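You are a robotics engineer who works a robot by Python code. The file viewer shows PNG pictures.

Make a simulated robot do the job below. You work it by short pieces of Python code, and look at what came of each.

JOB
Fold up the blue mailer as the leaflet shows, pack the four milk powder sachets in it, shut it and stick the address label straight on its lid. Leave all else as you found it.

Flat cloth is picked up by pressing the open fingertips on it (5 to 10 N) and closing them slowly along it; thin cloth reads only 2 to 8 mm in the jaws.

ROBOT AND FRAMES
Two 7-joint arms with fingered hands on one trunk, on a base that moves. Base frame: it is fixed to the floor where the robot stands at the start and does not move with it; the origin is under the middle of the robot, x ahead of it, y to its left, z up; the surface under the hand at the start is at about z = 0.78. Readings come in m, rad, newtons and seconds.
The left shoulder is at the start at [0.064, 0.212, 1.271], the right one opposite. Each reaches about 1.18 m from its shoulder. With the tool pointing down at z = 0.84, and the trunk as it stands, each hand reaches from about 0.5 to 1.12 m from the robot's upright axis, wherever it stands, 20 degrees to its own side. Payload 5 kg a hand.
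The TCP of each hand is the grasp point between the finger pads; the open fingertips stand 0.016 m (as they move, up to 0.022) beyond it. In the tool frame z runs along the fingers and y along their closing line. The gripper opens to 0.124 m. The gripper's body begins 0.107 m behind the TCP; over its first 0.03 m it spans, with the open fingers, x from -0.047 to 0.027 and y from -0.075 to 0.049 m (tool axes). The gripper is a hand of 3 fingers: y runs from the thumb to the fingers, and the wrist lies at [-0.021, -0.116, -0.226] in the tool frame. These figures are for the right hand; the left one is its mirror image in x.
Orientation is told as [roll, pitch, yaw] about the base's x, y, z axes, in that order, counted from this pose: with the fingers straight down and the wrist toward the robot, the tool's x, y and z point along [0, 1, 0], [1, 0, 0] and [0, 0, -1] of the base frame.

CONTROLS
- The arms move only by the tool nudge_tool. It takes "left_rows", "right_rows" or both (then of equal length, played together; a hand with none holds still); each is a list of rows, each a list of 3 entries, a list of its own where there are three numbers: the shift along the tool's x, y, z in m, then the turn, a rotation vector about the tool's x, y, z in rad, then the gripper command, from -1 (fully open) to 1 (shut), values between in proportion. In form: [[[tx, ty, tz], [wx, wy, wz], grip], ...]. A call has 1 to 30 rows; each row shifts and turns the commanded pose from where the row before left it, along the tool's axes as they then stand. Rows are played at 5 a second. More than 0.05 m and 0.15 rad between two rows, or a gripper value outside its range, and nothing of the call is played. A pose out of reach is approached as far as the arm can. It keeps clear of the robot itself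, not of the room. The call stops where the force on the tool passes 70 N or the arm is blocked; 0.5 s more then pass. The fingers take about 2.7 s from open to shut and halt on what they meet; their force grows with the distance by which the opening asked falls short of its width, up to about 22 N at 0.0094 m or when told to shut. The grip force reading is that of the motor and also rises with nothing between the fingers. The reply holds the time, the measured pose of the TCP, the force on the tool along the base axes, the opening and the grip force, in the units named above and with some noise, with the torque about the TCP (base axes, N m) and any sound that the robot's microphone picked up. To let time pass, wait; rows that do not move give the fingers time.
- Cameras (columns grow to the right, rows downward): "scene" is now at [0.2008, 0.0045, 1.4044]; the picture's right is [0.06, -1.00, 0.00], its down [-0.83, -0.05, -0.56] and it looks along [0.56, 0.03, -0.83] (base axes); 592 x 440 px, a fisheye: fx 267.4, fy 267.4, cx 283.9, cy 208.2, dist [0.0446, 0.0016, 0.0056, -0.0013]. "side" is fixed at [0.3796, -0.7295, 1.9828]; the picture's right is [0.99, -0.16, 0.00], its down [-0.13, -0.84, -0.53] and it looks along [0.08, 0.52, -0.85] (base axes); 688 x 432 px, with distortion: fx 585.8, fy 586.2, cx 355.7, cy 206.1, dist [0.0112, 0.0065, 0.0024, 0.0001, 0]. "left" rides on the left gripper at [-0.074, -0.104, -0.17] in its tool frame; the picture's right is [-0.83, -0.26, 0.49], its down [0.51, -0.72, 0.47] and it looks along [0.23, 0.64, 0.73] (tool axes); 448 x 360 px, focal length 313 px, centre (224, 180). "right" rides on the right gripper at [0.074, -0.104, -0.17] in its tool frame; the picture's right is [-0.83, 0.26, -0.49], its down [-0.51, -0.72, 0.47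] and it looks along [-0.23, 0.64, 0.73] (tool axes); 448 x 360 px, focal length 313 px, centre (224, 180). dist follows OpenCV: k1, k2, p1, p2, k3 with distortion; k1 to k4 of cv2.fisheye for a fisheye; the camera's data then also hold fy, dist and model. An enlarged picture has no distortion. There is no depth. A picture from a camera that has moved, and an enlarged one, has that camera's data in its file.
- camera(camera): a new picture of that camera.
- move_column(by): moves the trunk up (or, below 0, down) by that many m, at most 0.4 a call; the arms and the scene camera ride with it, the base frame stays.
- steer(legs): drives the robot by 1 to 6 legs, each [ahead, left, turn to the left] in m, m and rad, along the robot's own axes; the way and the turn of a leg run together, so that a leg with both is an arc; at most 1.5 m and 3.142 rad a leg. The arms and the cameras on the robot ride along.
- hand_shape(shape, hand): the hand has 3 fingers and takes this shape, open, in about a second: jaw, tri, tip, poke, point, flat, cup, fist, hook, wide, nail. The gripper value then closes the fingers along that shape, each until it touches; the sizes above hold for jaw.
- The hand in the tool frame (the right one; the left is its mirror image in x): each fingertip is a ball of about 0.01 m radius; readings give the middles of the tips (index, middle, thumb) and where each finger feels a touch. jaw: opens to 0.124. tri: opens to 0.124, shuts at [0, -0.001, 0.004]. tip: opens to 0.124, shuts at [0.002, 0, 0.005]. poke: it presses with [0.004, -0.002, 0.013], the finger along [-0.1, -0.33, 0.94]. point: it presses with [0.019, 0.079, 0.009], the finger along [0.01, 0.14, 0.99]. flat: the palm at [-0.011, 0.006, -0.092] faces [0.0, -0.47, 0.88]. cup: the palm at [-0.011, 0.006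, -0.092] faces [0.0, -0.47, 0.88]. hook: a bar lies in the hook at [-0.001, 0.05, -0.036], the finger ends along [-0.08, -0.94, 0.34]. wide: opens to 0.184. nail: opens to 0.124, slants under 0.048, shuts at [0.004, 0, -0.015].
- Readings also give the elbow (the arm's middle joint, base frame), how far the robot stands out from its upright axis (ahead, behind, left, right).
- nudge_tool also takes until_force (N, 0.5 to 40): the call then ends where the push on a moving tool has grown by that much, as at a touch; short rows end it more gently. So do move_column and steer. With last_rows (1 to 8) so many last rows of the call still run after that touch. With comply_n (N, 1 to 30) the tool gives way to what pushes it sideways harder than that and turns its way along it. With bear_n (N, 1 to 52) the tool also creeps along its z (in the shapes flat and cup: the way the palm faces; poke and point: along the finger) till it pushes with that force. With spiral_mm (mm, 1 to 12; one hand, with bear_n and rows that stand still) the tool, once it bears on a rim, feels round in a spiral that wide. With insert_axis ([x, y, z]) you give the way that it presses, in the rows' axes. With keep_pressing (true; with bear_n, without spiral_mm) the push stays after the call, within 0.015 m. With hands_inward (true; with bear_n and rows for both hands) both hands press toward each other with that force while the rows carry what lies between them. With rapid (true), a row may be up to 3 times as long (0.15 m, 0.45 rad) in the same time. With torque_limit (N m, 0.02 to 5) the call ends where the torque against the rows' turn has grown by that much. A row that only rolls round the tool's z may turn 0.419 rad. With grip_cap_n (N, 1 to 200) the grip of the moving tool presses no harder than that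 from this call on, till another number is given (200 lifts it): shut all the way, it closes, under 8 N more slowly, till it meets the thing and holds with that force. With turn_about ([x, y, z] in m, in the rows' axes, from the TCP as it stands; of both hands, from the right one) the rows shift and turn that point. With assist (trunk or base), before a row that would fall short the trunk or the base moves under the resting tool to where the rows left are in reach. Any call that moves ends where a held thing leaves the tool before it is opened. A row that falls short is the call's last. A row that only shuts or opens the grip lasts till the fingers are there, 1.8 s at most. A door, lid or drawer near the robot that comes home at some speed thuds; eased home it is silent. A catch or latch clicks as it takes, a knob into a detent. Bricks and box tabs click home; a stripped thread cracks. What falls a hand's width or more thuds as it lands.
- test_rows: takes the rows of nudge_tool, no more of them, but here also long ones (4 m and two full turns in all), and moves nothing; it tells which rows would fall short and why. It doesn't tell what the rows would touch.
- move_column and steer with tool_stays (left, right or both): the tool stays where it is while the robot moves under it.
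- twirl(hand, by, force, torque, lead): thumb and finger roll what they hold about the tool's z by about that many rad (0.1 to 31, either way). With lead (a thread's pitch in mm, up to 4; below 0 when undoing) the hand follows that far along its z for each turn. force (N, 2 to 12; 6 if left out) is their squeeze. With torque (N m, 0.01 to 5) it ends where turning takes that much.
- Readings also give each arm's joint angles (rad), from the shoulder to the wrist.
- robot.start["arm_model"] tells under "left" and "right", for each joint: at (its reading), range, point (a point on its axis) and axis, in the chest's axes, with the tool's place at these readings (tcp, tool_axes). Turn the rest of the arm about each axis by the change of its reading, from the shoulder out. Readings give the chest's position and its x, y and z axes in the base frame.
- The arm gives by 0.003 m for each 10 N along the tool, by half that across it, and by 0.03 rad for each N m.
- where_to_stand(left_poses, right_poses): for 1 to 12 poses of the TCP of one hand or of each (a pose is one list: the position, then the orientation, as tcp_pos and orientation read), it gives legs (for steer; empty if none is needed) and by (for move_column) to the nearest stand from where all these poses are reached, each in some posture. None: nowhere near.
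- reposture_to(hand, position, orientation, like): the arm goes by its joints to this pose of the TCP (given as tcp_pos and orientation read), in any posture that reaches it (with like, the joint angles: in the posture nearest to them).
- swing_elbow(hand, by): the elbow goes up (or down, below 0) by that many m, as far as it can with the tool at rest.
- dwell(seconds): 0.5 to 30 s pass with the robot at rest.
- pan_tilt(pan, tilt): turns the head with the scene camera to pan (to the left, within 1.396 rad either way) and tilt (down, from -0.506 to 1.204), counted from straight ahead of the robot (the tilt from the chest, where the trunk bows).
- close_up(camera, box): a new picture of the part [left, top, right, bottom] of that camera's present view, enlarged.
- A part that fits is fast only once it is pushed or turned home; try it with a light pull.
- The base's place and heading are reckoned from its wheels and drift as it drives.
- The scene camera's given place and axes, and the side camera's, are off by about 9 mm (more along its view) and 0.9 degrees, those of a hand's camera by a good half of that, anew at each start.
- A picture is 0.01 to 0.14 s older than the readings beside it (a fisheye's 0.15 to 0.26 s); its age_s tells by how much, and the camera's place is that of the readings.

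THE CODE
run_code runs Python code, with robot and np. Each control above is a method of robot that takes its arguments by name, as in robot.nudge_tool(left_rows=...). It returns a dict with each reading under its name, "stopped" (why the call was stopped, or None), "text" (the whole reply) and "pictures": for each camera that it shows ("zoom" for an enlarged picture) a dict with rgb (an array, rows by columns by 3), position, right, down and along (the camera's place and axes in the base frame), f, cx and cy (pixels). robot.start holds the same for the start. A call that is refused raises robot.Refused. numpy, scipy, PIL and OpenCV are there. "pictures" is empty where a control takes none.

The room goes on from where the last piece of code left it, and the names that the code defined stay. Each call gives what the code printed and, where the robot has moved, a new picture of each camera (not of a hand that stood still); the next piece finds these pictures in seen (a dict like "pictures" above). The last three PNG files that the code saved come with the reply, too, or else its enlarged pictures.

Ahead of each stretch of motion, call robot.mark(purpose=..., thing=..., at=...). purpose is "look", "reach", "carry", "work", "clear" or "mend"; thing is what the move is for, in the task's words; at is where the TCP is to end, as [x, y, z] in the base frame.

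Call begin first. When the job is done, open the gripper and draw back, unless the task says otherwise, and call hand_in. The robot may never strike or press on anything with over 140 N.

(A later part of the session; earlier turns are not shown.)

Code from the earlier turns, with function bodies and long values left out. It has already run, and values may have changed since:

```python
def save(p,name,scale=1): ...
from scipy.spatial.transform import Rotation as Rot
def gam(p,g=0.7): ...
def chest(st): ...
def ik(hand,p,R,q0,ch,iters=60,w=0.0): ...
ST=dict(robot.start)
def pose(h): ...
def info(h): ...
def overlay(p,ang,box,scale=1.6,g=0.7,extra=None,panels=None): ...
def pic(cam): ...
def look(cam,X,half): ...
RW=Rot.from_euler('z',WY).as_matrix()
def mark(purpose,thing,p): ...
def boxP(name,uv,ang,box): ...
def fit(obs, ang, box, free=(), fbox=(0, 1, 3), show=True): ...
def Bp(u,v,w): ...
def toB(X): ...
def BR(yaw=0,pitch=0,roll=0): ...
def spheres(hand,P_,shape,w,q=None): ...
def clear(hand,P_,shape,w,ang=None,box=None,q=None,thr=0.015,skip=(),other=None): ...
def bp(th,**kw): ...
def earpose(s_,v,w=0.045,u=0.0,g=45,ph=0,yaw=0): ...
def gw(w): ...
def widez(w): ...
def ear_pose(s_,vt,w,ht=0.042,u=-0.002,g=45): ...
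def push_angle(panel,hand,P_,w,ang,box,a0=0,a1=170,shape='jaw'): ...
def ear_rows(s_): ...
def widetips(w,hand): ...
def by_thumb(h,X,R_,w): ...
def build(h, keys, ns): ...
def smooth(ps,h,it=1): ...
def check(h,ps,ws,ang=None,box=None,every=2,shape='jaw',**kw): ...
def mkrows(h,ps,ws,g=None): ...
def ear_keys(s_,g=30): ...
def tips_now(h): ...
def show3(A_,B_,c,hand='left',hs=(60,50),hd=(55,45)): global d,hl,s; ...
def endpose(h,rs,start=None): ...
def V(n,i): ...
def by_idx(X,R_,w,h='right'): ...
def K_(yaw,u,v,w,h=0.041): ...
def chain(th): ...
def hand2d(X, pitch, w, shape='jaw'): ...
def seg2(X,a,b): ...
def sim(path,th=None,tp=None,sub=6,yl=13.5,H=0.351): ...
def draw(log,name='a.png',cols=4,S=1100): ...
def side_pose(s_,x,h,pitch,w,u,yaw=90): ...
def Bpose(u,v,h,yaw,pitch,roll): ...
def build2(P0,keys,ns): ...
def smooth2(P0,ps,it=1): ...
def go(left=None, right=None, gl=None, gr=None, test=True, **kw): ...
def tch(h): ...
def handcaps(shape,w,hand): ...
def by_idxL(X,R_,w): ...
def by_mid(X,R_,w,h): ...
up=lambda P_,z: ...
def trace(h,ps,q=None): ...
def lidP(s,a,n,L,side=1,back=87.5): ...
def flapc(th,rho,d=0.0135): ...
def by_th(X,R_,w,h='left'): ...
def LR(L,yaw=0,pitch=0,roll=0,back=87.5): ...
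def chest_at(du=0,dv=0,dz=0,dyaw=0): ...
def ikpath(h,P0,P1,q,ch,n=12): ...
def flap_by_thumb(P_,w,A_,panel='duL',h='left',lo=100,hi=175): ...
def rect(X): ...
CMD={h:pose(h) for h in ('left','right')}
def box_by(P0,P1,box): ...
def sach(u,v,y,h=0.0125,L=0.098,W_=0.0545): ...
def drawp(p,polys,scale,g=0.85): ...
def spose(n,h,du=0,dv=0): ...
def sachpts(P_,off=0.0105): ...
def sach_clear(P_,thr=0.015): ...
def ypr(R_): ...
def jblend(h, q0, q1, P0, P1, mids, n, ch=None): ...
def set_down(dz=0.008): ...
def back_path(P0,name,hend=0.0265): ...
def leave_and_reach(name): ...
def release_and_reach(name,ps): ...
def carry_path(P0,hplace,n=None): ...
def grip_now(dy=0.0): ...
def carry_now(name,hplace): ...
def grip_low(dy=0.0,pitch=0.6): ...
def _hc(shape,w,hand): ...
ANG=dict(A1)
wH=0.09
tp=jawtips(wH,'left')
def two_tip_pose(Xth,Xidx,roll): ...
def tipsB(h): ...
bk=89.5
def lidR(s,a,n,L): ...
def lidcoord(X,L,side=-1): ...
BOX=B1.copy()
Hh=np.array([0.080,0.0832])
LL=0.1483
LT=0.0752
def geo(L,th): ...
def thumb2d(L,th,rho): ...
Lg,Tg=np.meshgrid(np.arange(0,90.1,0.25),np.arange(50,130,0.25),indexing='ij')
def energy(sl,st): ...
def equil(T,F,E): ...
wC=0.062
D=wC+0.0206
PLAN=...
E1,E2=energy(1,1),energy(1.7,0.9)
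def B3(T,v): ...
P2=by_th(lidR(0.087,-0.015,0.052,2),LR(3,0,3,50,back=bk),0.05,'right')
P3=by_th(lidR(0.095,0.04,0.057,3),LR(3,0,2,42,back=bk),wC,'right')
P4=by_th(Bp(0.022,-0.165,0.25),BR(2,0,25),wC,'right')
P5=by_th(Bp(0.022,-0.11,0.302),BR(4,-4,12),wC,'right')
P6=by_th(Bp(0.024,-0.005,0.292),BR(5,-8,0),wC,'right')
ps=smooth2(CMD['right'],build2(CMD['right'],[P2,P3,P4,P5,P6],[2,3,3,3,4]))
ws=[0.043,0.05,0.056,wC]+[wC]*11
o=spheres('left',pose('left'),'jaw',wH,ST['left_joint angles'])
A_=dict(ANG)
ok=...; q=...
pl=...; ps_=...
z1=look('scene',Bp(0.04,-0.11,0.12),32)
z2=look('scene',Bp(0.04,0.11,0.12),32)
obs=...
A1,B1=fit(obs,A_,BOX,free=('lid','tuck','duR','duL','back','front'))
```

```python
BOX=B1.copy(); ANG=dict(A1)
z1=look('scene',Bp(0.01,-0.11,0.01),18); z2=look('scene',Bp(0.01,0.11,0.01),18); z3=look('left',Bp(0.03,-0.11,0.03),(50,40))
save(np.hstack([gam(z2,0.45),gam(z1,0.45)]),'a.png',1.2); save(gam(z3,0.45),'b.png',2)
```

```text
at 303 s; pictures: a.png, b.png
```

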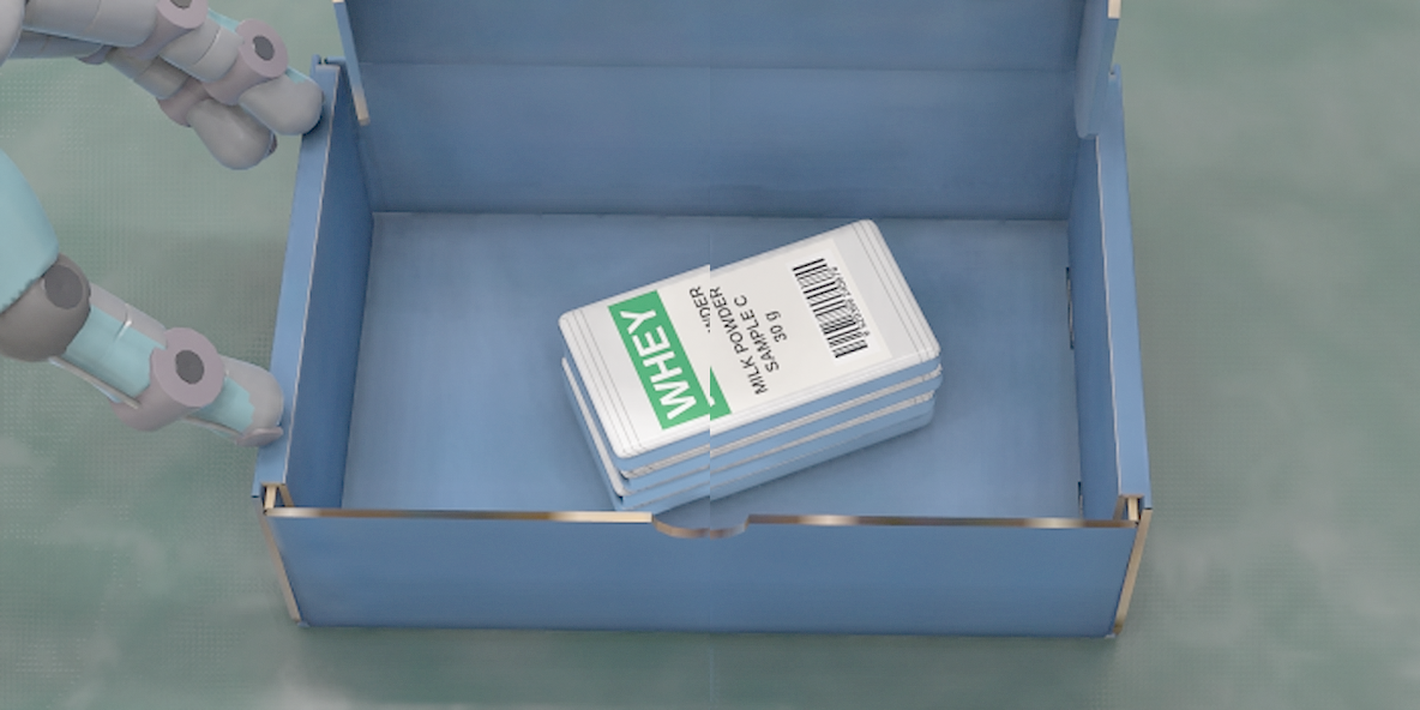

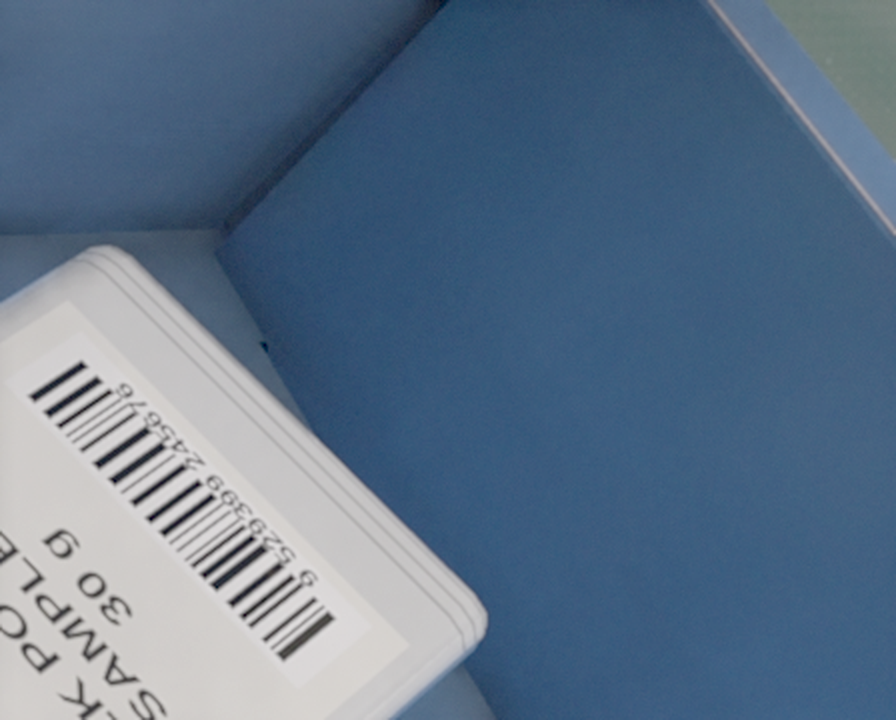

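```python
Hh=np.array([0.077,0.0832]); bk=91
PLAN=[(5,60,0.056,-8),(20,64,0.056,-8),(35,66,0.055,-7),(46,72,0.054,-4),(51,85,0.052,1),(54,97,0.049,9),(58,104,0.046,13),(65,104,0.043,19),(72,102,0.039,25)]
def cpose(L,th,rho,p,v=0.0): return by_th(B3(thumb2d(L,th,rho),v),BR(3,p,0),wC,'right')
keysC=[cpose(*k) for k in PLAN]
q=ST['right_joint angles']; o=spheres('left',pose('left'),'jaw',wH,ST['left_joint angles'])
for P_,k in zip(keysC,PLAN):
    for P2 in build2(P_,[P_],[1]): q,e=ik('right',*P2,q,chest(ST))
    A_=dict(ANG); A_.update(lid=k[0]-1,tuck=k[1],back=bk); print(k,'%.3f'%e,q.round(2),clear('right',P_,'jaw',wC,A_,BOX,q,other=o,thr=0.014))
ps=smooth2(CMD['right'],build2(CMD['right'],keysC[:4],[2,3,3,3]))
mark('work','lid of the mailer',ps[-1][0]); r=go(right=ps[:7],gr=gw(wC)); print(tch('right'))
if np.linalg.norm(ST['right_ft_force'])<5: r=go(right=ps[7:],gr=gw(wC))
info('left'); print(tch('left'),tch('right'),tipsB('right'))
ps_=look('scene',Bp(0.0,0,0.12),85); pl=pic('left'); pd_=look('side',Bp(0.0,-0.0,0.1),(85,54)); A_=dict(ANG); A_.update(lid=45,tuck=72,back=bk)
save(overlay(ps_,A_,BOX,1.5,g=0.55,panels=['lid','tuck','front']),'c.png'); save(overlay(pl,A_,BOX,1.8,g=0.55,panels=['lid','tuck','duR','duL','front']),'b.png'); save(overlay(pd_,A_,BOX,1.5,g=0.55,panels=['lid','tuck','duR','front']),'a.png')
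```

```text
(5, 60, 0.056, -8) 0.000 [ 1.19  0.39 -1.09  1.92  0.66 -1.73  1.08] ['tuck/th0 -1']
(20, 64, 0.056, -8) 0.000 [ 1.13  0.42 -1.12  2.03  0.62 -1.76  1.15] ['lid/idx0 14', 'tuck/th0 -1']
(35, 66, 0.055, -7) 0.000 [ 1.07  0.45 -1.17  2.11  0.54 -1.75  1.2 ] ['lid/idx0 2', 'tuck/th0 0']
(46, 72, 0.054, -4) 0.000 [ 1.02  0.48 -1.23  2.15  0.42 -1.71  1.24] ['lid/idx0 -9', 'tuck/th0 0']
(51, 85, 0.052, 1) 0.000 [ 0.99  0.5  -1.28  2.16  0.29 -1.65  1.27] ['lid/mid0 -12', 'tuck/th0 0']
(54, 97, 0.049, 9) 0.000 [ 0.96  0.52 -1.35  2.18  0.1  -1.6   1.31] ['lid/idx0 -7', 'tuck/th0 0']
(58, 104, 0.046, 13) 0.000 [ 0.94  0.53 -1.38  2.18 -0.   -1.56  1.34] ['lid/idx0 -5', 'tuck/th0 0']
(65, 104, 0.043, 19) 0.000 [ 0.9   0.54 -1.43  2.18 -0.17 -1.53  1.38] ['front/th0 13', 'lid/idx0 -3', 'tuck/th0 0']
(72, 102, 0.039, 25) 0.000 [ 0.87  0.55 -1.49  2.17 -0.34 -1.5   1.44] ['front/th0 -2', 'lid/idx0 0', 'tuck/th0 0']
t=305.0 stopped: None []
  right p [0.3497 0.2068 0.9997] o [-0.1  6.9 26.2] F [0.3, -0.1, 1.9] T [-0.01, 0.09, 0.02] w 0.0617 gf 0.1 elb [0.3387, -0.2682, 1.1053] q [1.103, 0.445, -1.162, 2.084, 0.569, -1.749, 1.189]
[None, None, [-0.06, 0.004, 0.208]]
t=306.3 stopped: None []
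  right p [0.3207 0.1938 0.9558] o [-0.1  3.8 26.1] F [-0.9, 0.7, 1.8] T [-0.01, 0.0, 0.01] w 0.0593 gf 3.6 elb [0.319, -0.2914, 1.0776] q [1.023, 0.476, -1.232, 2.149, 0.421, -1.709, 1.237]
  left p [0.3042 0.33   0.8733] o [-45.3   2.9  25.3] F [-1.7, -0.2, 11.6] T [-0.02, -0.33, 0.05] w 0.0889 gf 0.4 elb [-0.2666, 0.5924, 1.1457] q [0.473, 1.11, -0.845, 2.009, 0.761, -0.407, 1.286]
[[0.053, 0.122, 0.082], None, [-0.064, 0.123, 0.082]] [[-0.011, 0.012, 0.161], [-0.006, -0.007, 0.156], [-0.079, 0.0, 0.165]] [array([-0.0052,  0.0126,  0.1669]), array([-0.0029, -0.0115,  0.1669]), array([-0.0827, -0.0007,  0.1734])]
at 306 s; pictures: scene, right, side, c.png, b.png, a.png
```

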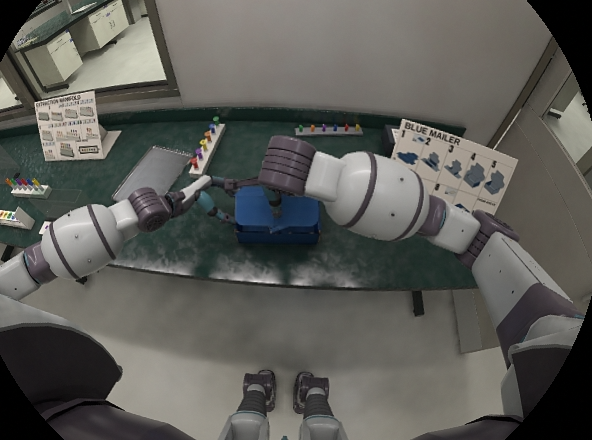

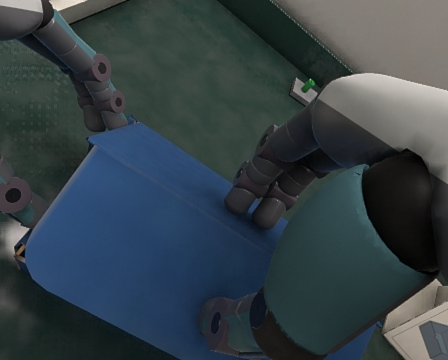

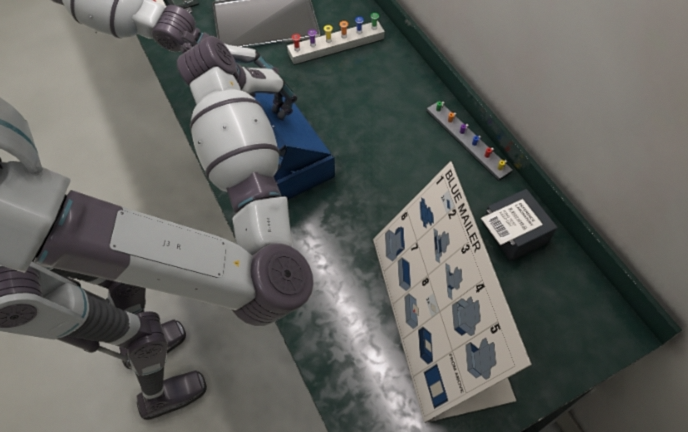

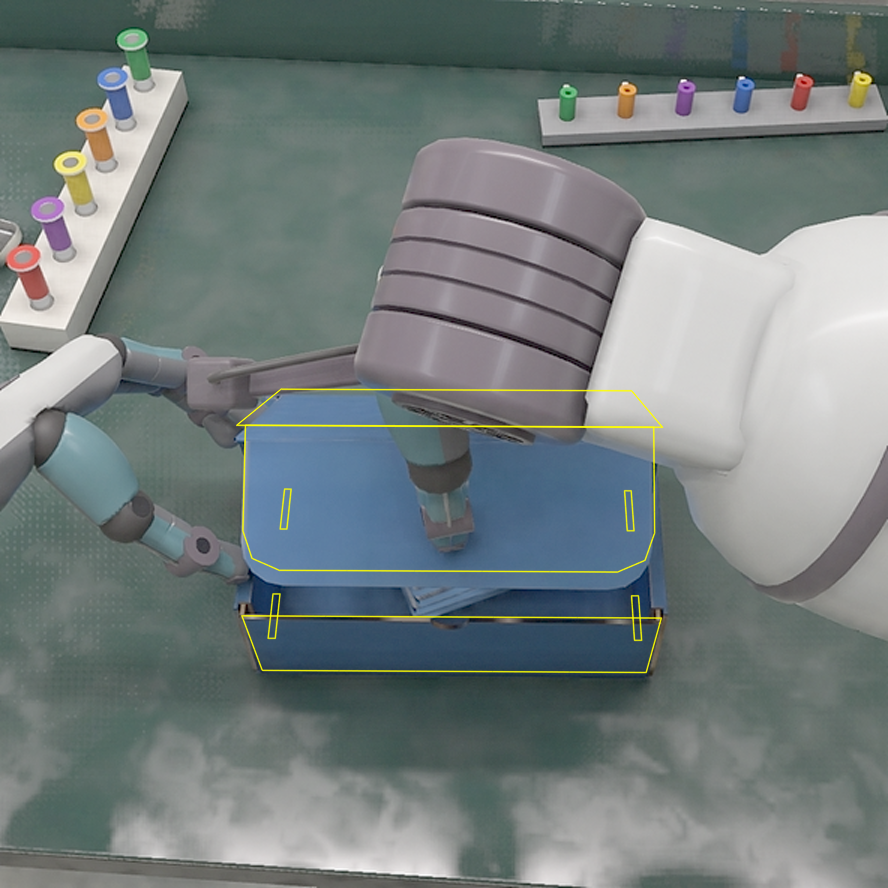

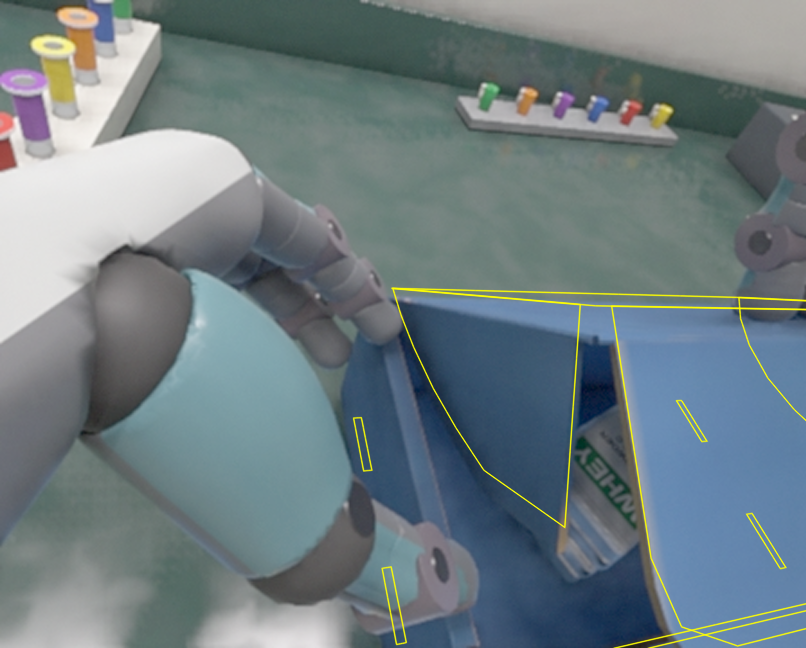

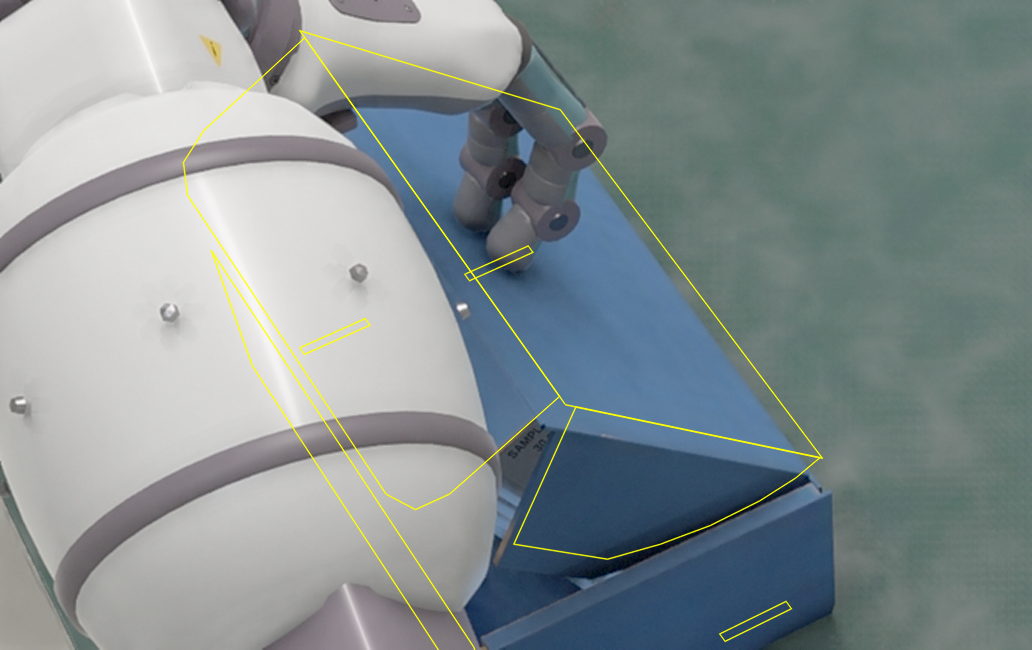

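```python
obs=[(pd_,1.5,'duR',V('duR',7),(543,427)),(pd_,1.5,'duR',V('duR',6),(499,563)),(pl,1.8,'duL',V('duL',7),(585,340)),(pl,1.8,'duL',V('duL',6),(563,553)),(pl,1.8,'tuck',V('tuck',0),(616,347)),(ps_,1.5,'tuck',V('tuck',3),(283,584)),(ps_,1.5,'tuck',V('tuck',4),(620,587)),(ps_,1.5,'tuck',V('tuck',0),(247,441)),(ps_,1.5,'front',V('front',1),(244,616)),(ps_,1.5,'front',V('front',2),(660,621)),(ps_,1.5,'base',V('base',3),(650,674)),(ps_,1.5,'base',V('base',0),(260,670))]
A1,B1=fit(obs,A_,BOX,free=('lid','tuck','duR','duL','back','front'))
b_=BOX.copy(); BOX=B1.copy()
print('crease,tip',toB(boxP('tuck',[[308.2,0],[383.4,0]],A1,B1)).round(3),'hinge',toB(boxP('lid',[[159.9,0]],A1,B1)).round(3),'front top',toB(boxP('front',[[-157.4,0]],A1,B1)).round(3)); print(tipsB('right'),tch('right'))
pr=pic('right'); save(overlay(pr,A1,B1,1.8,g=0.55,panels=['lid','tuck','front'],extra=pose('right')[0]+np.array(ST['right_fingertips'])@pose('right')[1].T),'b.png')
```

```text
res [[9, -1], [0, 0], [1, 2], [0, -1], [2, -2], [2, 0], [-7, 2], [-2, 2], [-3, -1], [1, 1], [1, 1], [-3, -1]]
box W [0.0402 0.0452 0.002 ] yaw 2.3 [] {'front': 85.8, 'back': 94.6, 'efL': 90.0, 'efR': 90.0, 'lid': 43.6, 'duL': 105.2, 'duR': 93.3, 'ebL': 90.0, 'ebR': 90.0, 'outR': 90.0, 'spR': 92.0, 'inR': 88.0, 'outL': 90.0, 'spL': 92.0, 'inL': 88.0, 'tuck': 86.6}
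crease,tip [[-0.039  0.     0.182]
 [-0.092  0.     0.129]] hinge [[0.072 0.    0.083]] front top [[-0.084  0.     0.08 ]]
[array([-0.0052,  0.0131,  0.1669]), array([-0.0026, -0.0109,  0.1669]), array([-0.0824, -0.0011,  0.1734])] [[-0.011, 0.012, 0.161], [-0.006, -0.006, 0.156], [-0.079, -0.0, 0.165]]
at 306 s; pictures: b.png
```

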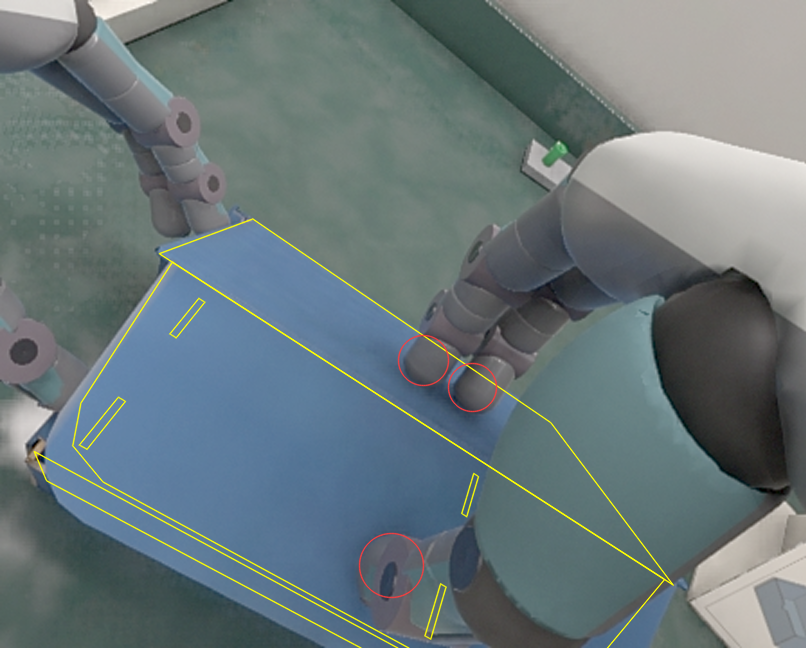

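```python
obs2=obs+[(pr,1.8,'tuck',V('tuck',2),(50,487)),(pr,1.8,'tuck',V('tuck',3),(83,522)),(pr,1.8,'tuck',V('tuck',0),(172,260))]*2
A1,B1=fit(obs2,A_,BOX,free=('lid','tuck','duR','duL','back','front')); BOX=B1.copy(); ANG=dict(A1)
print('crease,tip',toB(boxP('tuck',[[308.2,0],[383.4,0]],A1,B1)).round(3),'hinge',toB(boxP('lid',[[159.9,0]],A1,B1)).round(3),'front top',toB(boxP('front',[[-157.4,0]],A1,B1)).round(3)); print(tipsB('right'),tch('right'),toB(CMD['right'][0]),toB(pose('right')[0]))
print(clear('right',pose('right'),'jaw',0.0593,A1,B1))
```

```text
res [[15, -1], [4, -2], [5, 3], [0, 0], [6, -1], [-3, 5], [0, 4], [0, 2], [0, 1], [3, -1], [3, -1], [-1, 0], [-3, -15], [-3, -7], [3, 5], [-3, -15], [-3, -7], [3, 5]]
box W [0.0402 0.0445 0.002 ] yaw 2.9 [] {'front': 85.8, 'back': 94.0, 'efL': 90.0, 'efR': 90.0, 'lid': 44.3, 'duL': 104.3, 'duR': 94.3, 'ebL': 90.0, 'ebR': 90.0, 'outR': 90.0, 'spR': 92.0, 'inR': 88.0, 'outL': 90.0, 'spL': 92.0, 'inL': 88.0, 'tuck': 67.4}
crease,tip [[-0.038 -0.     0.182]
 [-0.105 -0.     0.149]] hinge [[ 0.073 -0.     0.083]] front top [[-0.084  0.     0.08 ]]
[array([-0.005 ,  0.0139,  0.1669]), array([-0.0027, -0.0102,  0.1669]), array([-0.0824,  0.0005,  0.1734])] [[-0.011, 0.013, 0.161], [-0.006, -0.005, 0.156], [-0.079, 0.001, 0.165]] [-0.0426  0.0034  0.1738] [-0.0428  0.0028  0.1748]
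['lid/idx0 -1', 'tuck/th0 -2']
at 306 s; pictures: none, as the robot has not moved
```

```python
Hh=np.array([0.0765,0.083])
def pit_for(L,th,rho,gap=0.002,D=0.0815):
    T=thumb2d(L,th,rho)
    for p in np.arange(-15,60,0.5):
        F=T+D*np.array([np.cos(np.radians(p-1.3)),np.sin(np.radians(p-1.3))])
        if (F-Hh)@[np.cos(np.radians(L)),np.sin(np.radians(L))]>=0.0135+gap: return p
PL2=[(50,80,0.046),(52.5,93,0.045),(56,105,0.043),(62,105,0.041),(69,104,0.038)]
keysC=[cpose(L,th,rho,pit_for(L,th,rho)) for L,th,rho in PL2]; q=ST['right_joint angles']
for P_,k in zip(keysC,PL2):
    q,e=ik('right',*P_,q,chest(ST)); A_=dict(ANG); A_.update(lid=k[0]-1.5,tuck=k[1],back=91.5); C,d,n=geo(k[0],k[1])
    print(k,pit_for(*k),thumb2d(*k).round(3),'tip',(C+LT*d+0.003*n).round(3),'%.3f'%e,q.round(2),clear('right',P_,'jaw',wC,A_,BOX,q,other=o,thr=0.014))
ps=smooth2(CMD['right'],build2(CMD['right'],keysC[:3],[3,3,3]))
mark('work','tuck flap of the lid',ps[-1][0]); r=go(right=ps,gr=gw(wC))
info('left'); print(tch('left'),tch('right'),tipsB('right'))
ps_=look('scene',Bp(0.0,0,0.1),75); pl=pic('left'); pr=pic('right'); A_=dict(ANG); A_.update(lid=54.5,tuck=105,back=91.5)
save(overlay(ps_,A_,BOX,1.5,g=0.55,panels=['lid','tuck','front']),'c.png'); save(overlay(pl,A_,BOX,1.8,g=0.55,panels=['lid','tuck','duL','front']),'b.png'); save(overlay(pr,A_,BOX,1.8,g=0.55,panels=['lid','tuck','front']),'a.png')
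```

```text
(50, 80, 0.046) 7.0 [-0.082  0.16 ] tip [-0.097  0.132] 0.000 [ 0.99  0.51 -1.31  2.21  0.18 -1.65  1.29] ['lid/idx0 3', 'tuck/th0 -1']
(52.5, 93, 0.045) 12.5 [-0.079  0.144] tip [-0.086  0.113] 0.000 [ 0.97  0.52 -1.36  2.21  0.04 -1.61  1.33] ['lid/idx0 3', 'tuck/th0 -1']
(56, 105, 0.043) 16.0 [-0.074  0.13 ] tip [-0.074  0.096] 0.000 [ 0.95  0.53 -1.4   2.2  -0.06 -1.57  1.35] ['lid/idx0 3', 'tuck/th0 -1']
(62, 105, 0.041) 20.0 [-0.078  0.116] tip [-0.074  0.08 ] 0.000 [ 0.92  0.54 -1.44  2.2  -0.18 -1.54  1.39] ['lid/idx0 3', 'tuck/th0 0']
(69, 104, 0.038) 24.0 [-0.081  0.1  ] tip [-0.074  0.062] 0.000 [ 0.89  0.55 -1.48  2.18 -0.3  -1.52  1.43] ['front/th0 7', 'lid/idx0 3', 'tuck/th0 0']
t=307.5 stopped: stopped in row 4 (right hand): the held thing left the tool; the commanded pose is now the measured one []
  right p [0.3223 0.1946 0.9513] o [-0.2 -3.1 26.1] F [-1.8, -0.9, 1.6] T [-0.08, 0.09, 0.02] w 0.0618 gf 0.0 elb [0.3126, -0.3039, 1.0754] q [1.009, 0.499, -1.285, 2.192, 0.272, -1.672, 1.274]
CMD re-synced
  left p [0.3065 0.331  0.8736] o [-45.4   2.8  25.3] F [-1.2, 1.4, 2.0] T [0.0, -0.04, 0.03] w 0.0901 gf 0.1 elb [-0.2676, 0.5915, 1.1432] q [0.469, 1.11, -0.84, 2.011, 0.757, -0.405, 1.288]
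[[0.057, 0.123, 0.082], None, [-0.064, 0.125, 0.081]] [None, None, [-0.078, 0.001, 0.156]] [array([-0.0015,  0.0137,  0.1677]), array([ 0.0015, -0.0097,  0.1676]), array([-0.0834,  0.0006,  0.1642])]
at 308 s; pictures: scene, right, side, c.png, b.png, a.png
```

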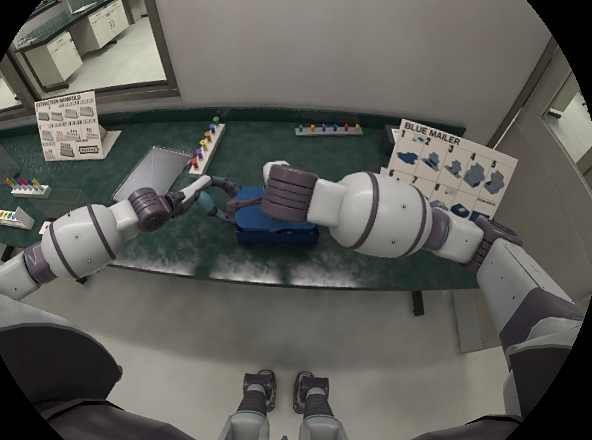

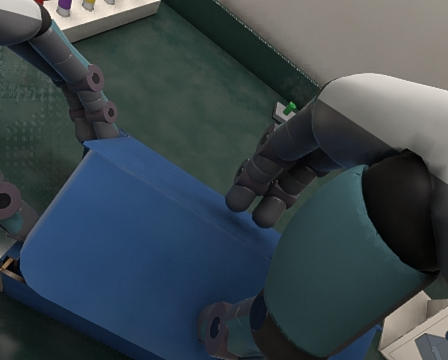

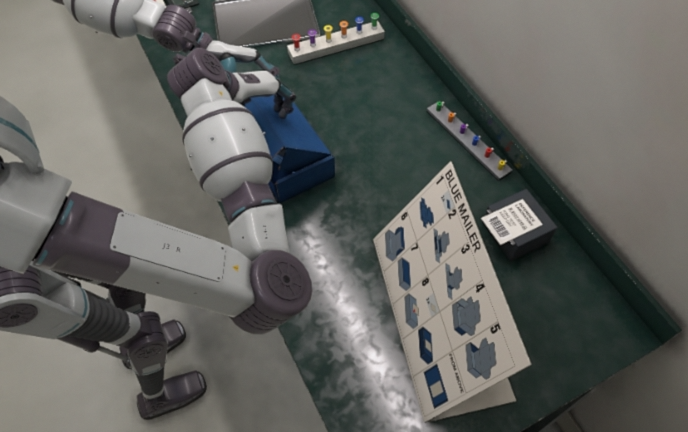

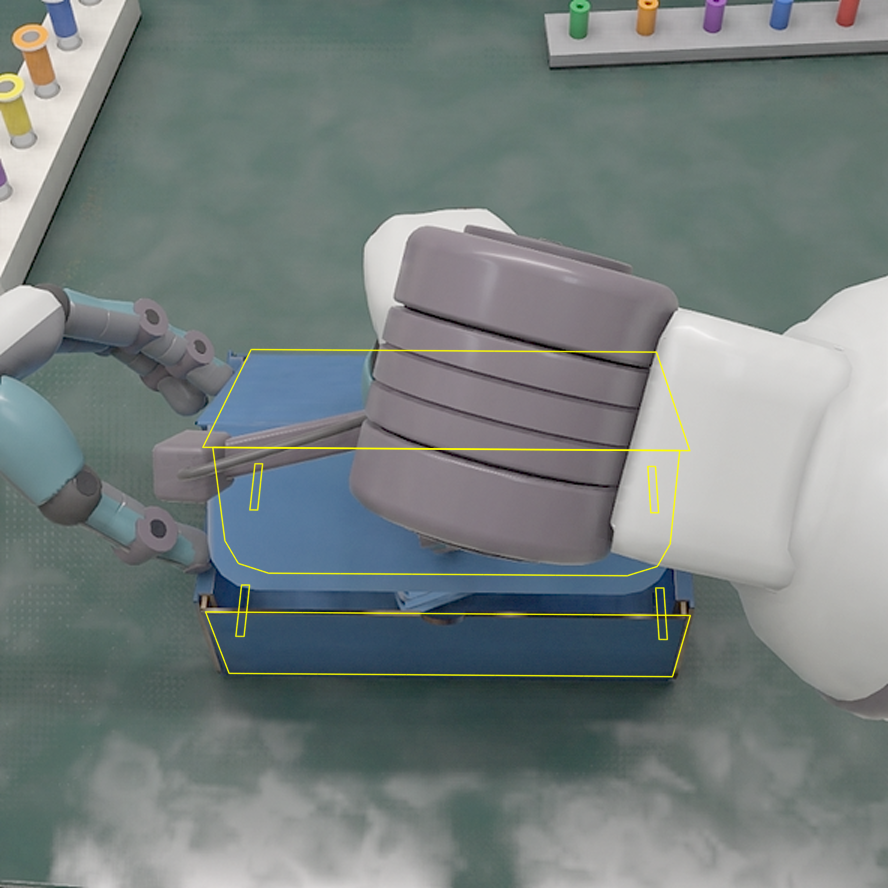

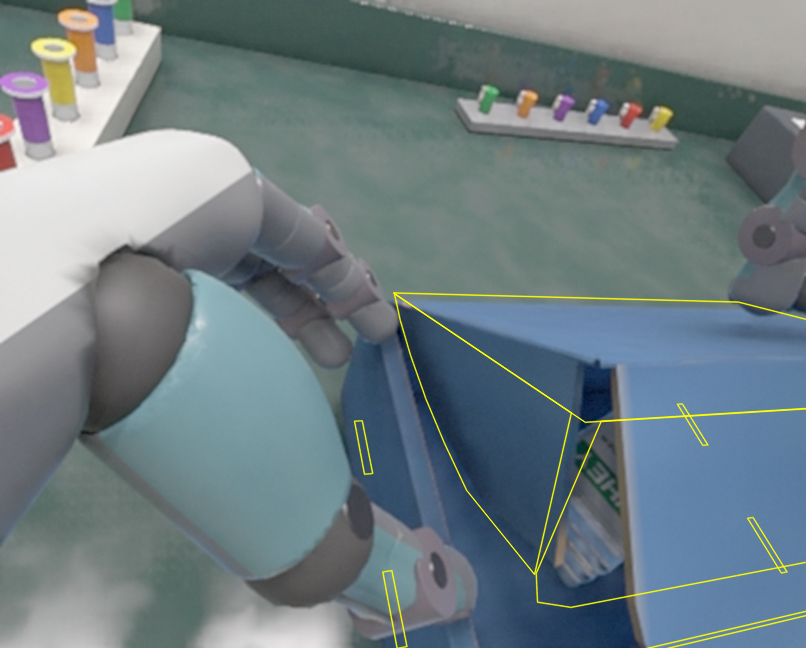

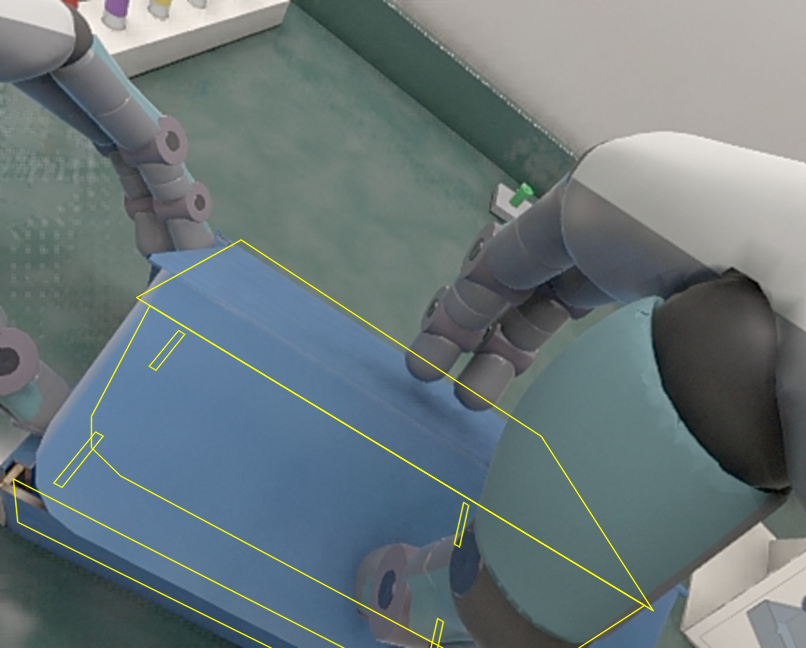

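```python
p0,R0_=CMD['left']; mark('work','blue mailer',p0)
r=go(left=[(p0+[0,0,-0.0035],R0_),(p0+[0,0,-0.007],R0_)]); print(tch('left'),tipsB('left'))
keysC=[cpose(L,th,rho,pit_for(L,th,rho,0.004)) for L,th,rho in [(51.5,86,0.046),(53.5,97,0.045),(56,105,0.043),(62,105,0.041),(69,104,0.038)]]
ps=smooth2(CMD['right'],build2(CMD['right'],keysC[:3],[3,2,3]))
if ST['left_ft_force'][2]>8:
    mark('work','tuck flap of the lid',ps[-1][0]); r=go(right=ps,gr=gw(wC))
info('left'); print(tch('left'),tch('right'),tipsB('right'))
ps_=look('scene',Bp(0.0,0,0.1),75); pl=pic('left'); pr=pic('right'); A_=dict(ANG); A_.update(lid=54.5,tuck=105,back=91.5)
save(overlay(ps_,A_,BOX,1.5,g=0.55,panels=['lid','tuck','front']),'c.png'); save(overlay(pl,A_,BOX,1.8,g=0.55,panels=['lid','tuck','duL','front']),'b.png'); save(overlay(pr,A_,BOX,1.8,g=0.55,panels=['lid','tuck','front']),'a.png')
```

```text
t=308.2 stopped: None []
  left p [0.3066 0.3323 0.8691] o [-45.6   2.8  25.3] F [-1.8, 2.1, 7.3] T [-0.04, -0.06, 0.03] w 0.0902 gf 0.9 elb [-0.2655, 0.5942, 1.1424] q [0.471, 1.108, -0.848, 1.998, 0.766, -0.394, 1.278]
[[0.058, 0.122, 0.081], None, [-0.064, 0.123, 0.08]] [array([0.0531, 0.1278, 0.0882]), array([0.0512, 0.1461, 0.0703]), array([-0.0569,  0.13  ,  0.0886])]
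  left p [0.3066 0.3323 0.8691] o [-45.6   2.8  25.3] F [-1.8, 2.1, 7.3] T [-0.04, -0.06, 0.03] w 0.0902 gf 0.9 elb [-0.2655, 0.5942, 1.1424] q [0.471, 1.108, -0.848, 1.998, 0.766, -0.394, 1.278]
[[0.058, 0.122, 0.081], None, [-0.064, 0.123, 0.08]] [None, None, [-0.079, -0.0, 0.158]] [array([-0.0017,  0.0135,  0.1697]), array([ 0.0013, -0.0099,  0.1696]), array([-0.0829, -0.0004,  0.1662])]
at 308 s; pictures: scene, left, side, c.png, b.png, a.png
```

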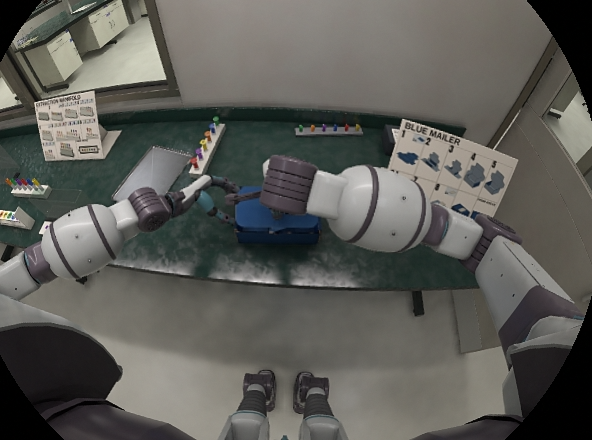

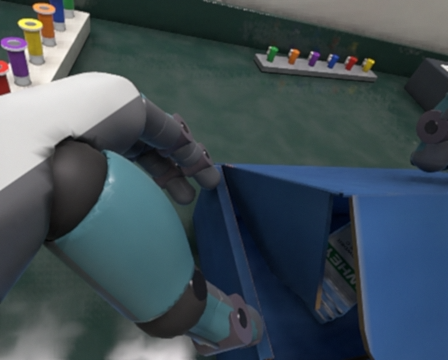

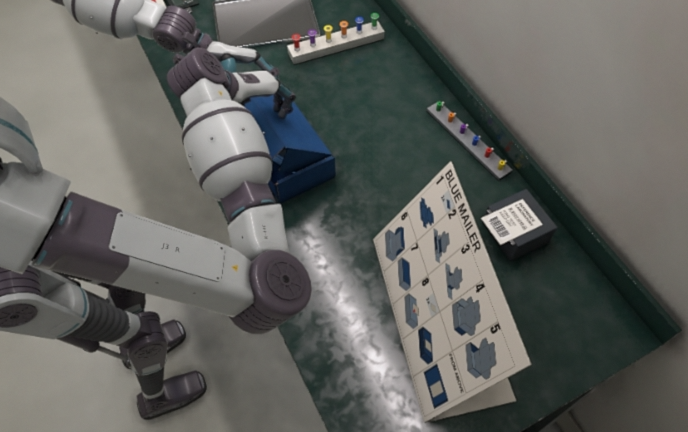

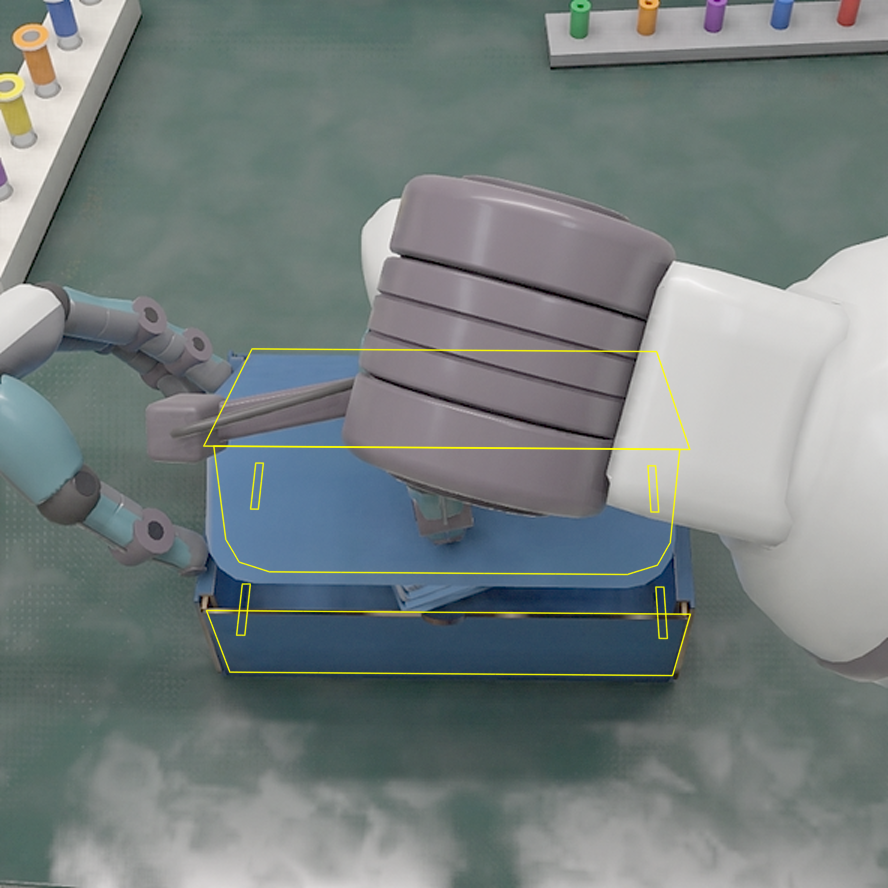

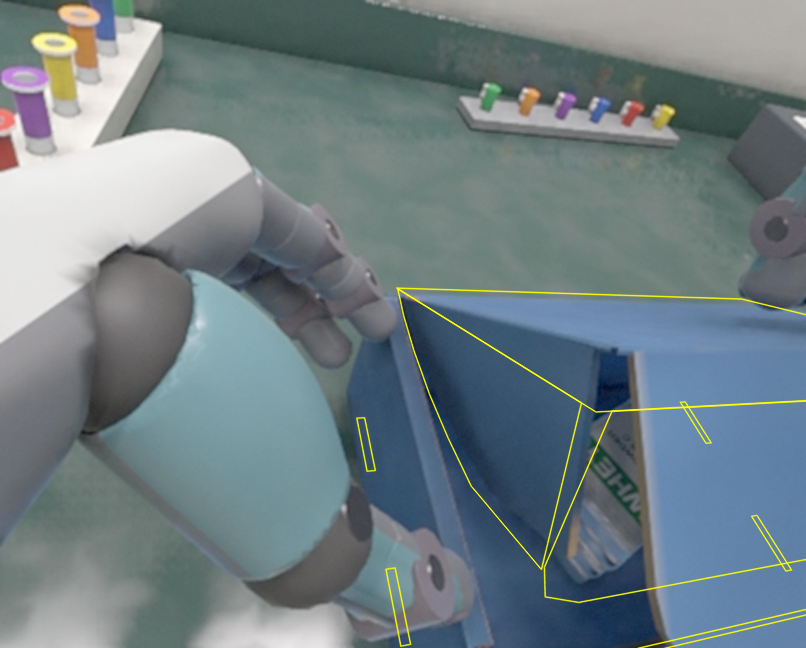

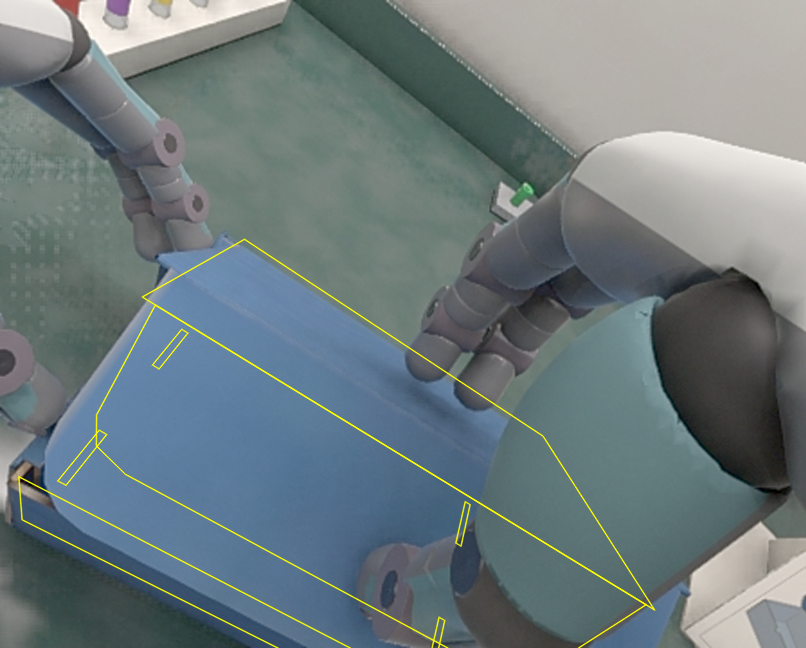

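```python
p0,R0_=CMD['left']; dB=lambda u,v,h: Bp(u,v,h)-Bp(0,0,0)
print(toB(p0)-toB(pose('left')[0]))
th=p0+R0_@tp[2]; Rz=Rot.from_euler('z',1.0,degrees=True).as_matrix(); R1=Rz@R0_
ps=[(p0+dB(0,-0.002,0.008),R1),(p0+dB(0,-0.0055,0.0095),R1),(p0+dB(0,-0.006,0.004),R1),(p0+dB(0,-0.0072,0.0),R1)]
mark('mend','blue mailer',ps[-1][0]); r=go(left=ps+[ps[-1]]); print(tch('left'),tipsB('left')); info('right'); print(tch('right'))
ps_=look('scene',Bp(0.0,0,0.1),75); save(overlay(ps_,A_,BOX,1.5,g=0.55,panels=['front','spR','spL']),'c.png')
```

```text
[-0.0006 -0.0012 -0.0025]
t=309.6 stopped: None []
  left p [0.3082 0.3269 0.8737] o [-45.9   3.   26.1] F [-2.8, 7.3, 17.9] T [-0.17, 0.1, -0.15] w 0.087 gf 0.1 elb [-0.2654, 0.5865, 1.1393] q [0.45, 1.093, -0.82, 2.012, 0.733, -0.419, 1.311]
[[0.057, 0.119, 0.082], None, [-0.064, 0.12, 0.084]] [array([0.0531, 0.1231, 0.0935]), array([0.0513, 0.1404, 0.0746]), array([-0.0575,  0.1238,  0.0952])]
  right p [0.3218 0.1935 0.9513] o [-0.2 -3.  26.3] F [-0.5, -1.6, 1.9] T [-0.04, 0.04, 0.05] w 0.0614 gf 0.2 elb [0.312, -0.3049, 1.0774] q [1.007, 0.497, -1.285, 2.189, 0.276, -1.67, 1.272]
[None, None, [-0.078, -0.0, 0.157]]
at 310 s; pictures: scene, left, side, c.png
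```

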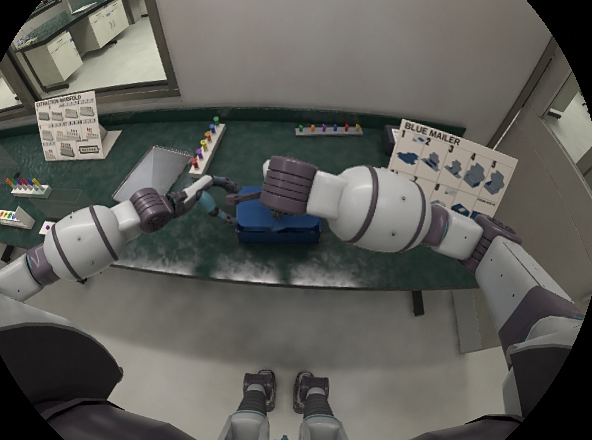

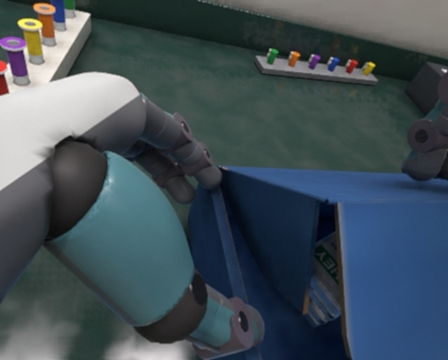

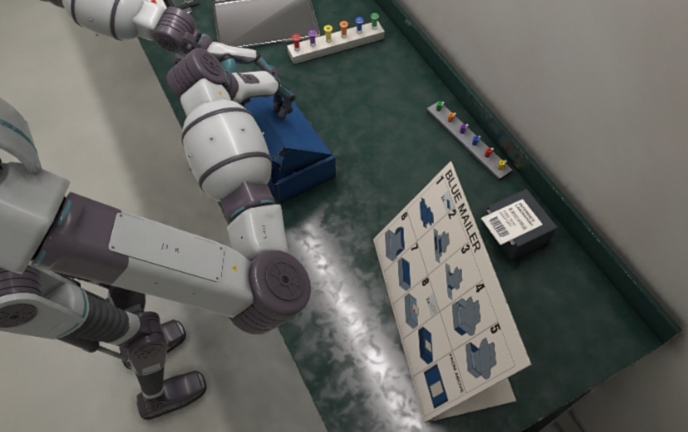

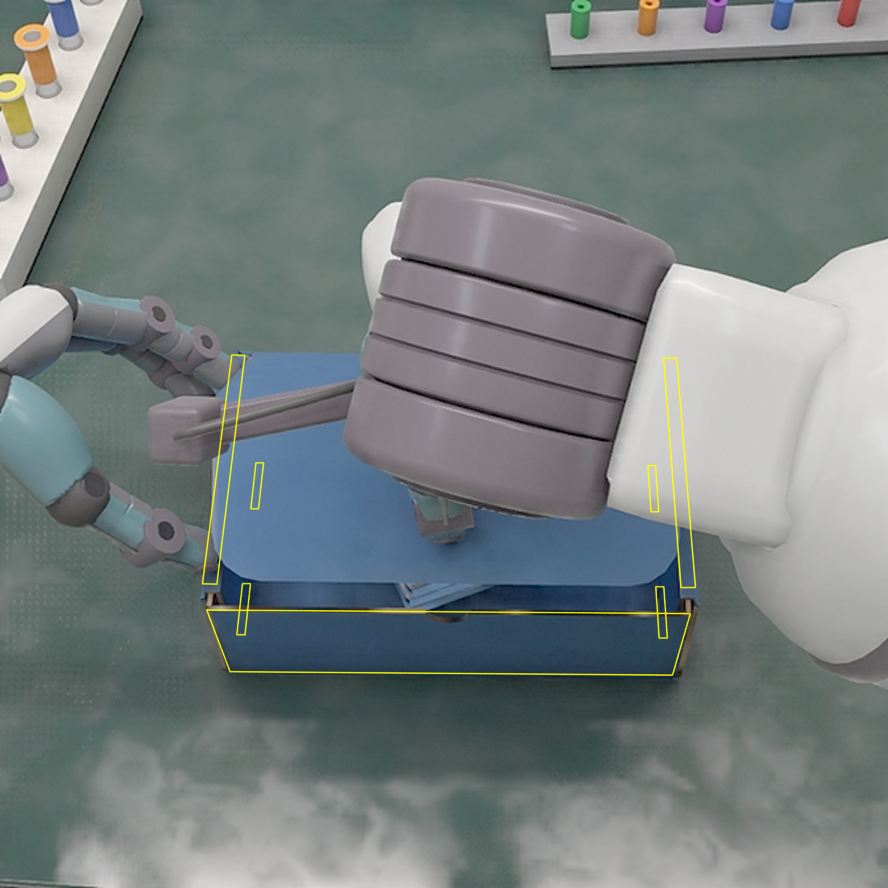

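```python
BOX[:3]+=dB(0.001,-0.002,0)
keysC=[cpose(L,th,rho,pit_for(L,th,rho,0.004)) for L,th,rho in [(51.5,86,0.046),(53.5,97,0.045),(56,105,0.043),(62,105,0.041),(69,104,0.038)]]
ps=smooth2(CMD['right'],build2(CMD['right'],keysC[:3],[3,2,3]))
mark('work','tuck flap of the lid',ps[-1][0]); r=go(right=ps,gr=gw(wC))
info('left'); print(tch('left'),tch('right'),tipsB('right'))
ps_=look('scene',Bp(0.0,0,0.1),75); pl=pic('left'); pr=pic('right'); A_=dict(ANG); A_.update(lid=54.5,tuck=105,back=91.5)
save(overlay(ps_,A_,BOX,1.5,g=0.55,panels=['lid','tuck','front']),'c.png'); save(overlay(pl,A_,BOX,1.8,g=0.55,panels=['lid','tuck','duL','front']),'b.png'); save(overlay(pr,A_,BOX,1.8,g=0.55,panels=['lid','tuck','front']),'a.png')
```

```text
t=311.7 stopped: None []
  right p [0.3278 0.1935 0.929 ] o [ -0.1 -17.8  26.3] F [-4.0, 0.3, 1.9] T [-0.04, 0.13, -0.04] w 0.0621 gf 0.0 elb [0.2943, -0.3288, 1.0576] q [0.944, 0.539, -1.407, 2.21, -0.096, -1.562, 1.358]
  left p [0.3081 0.3248 0.8744] o [-45.9   3.   26.1] F [-0.6, 4.0, 18.0] T [-0.2, 0.21, -0.03] w 0.0913 gf 0.0 elb [-0.2642, 0.5873, 1.1373] q [0.454, 1.093, -0.82, 2.014, 0.735, -0.424, 1.311]
[[0.056, 0.123, 0.082], None, [-0.067, 0.121, 0.083]] [None, None, [-0.069, -0.001, 0.128]] [array([0.0023, 0.0135, 0.1559]), array([ 0.0045, -0.0107,  0.1559]), array([-0.0772, -0.0002,  0.1324])]
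at 312 s; pictures: scene, right, left, side, c.png, b.png, a.png
```

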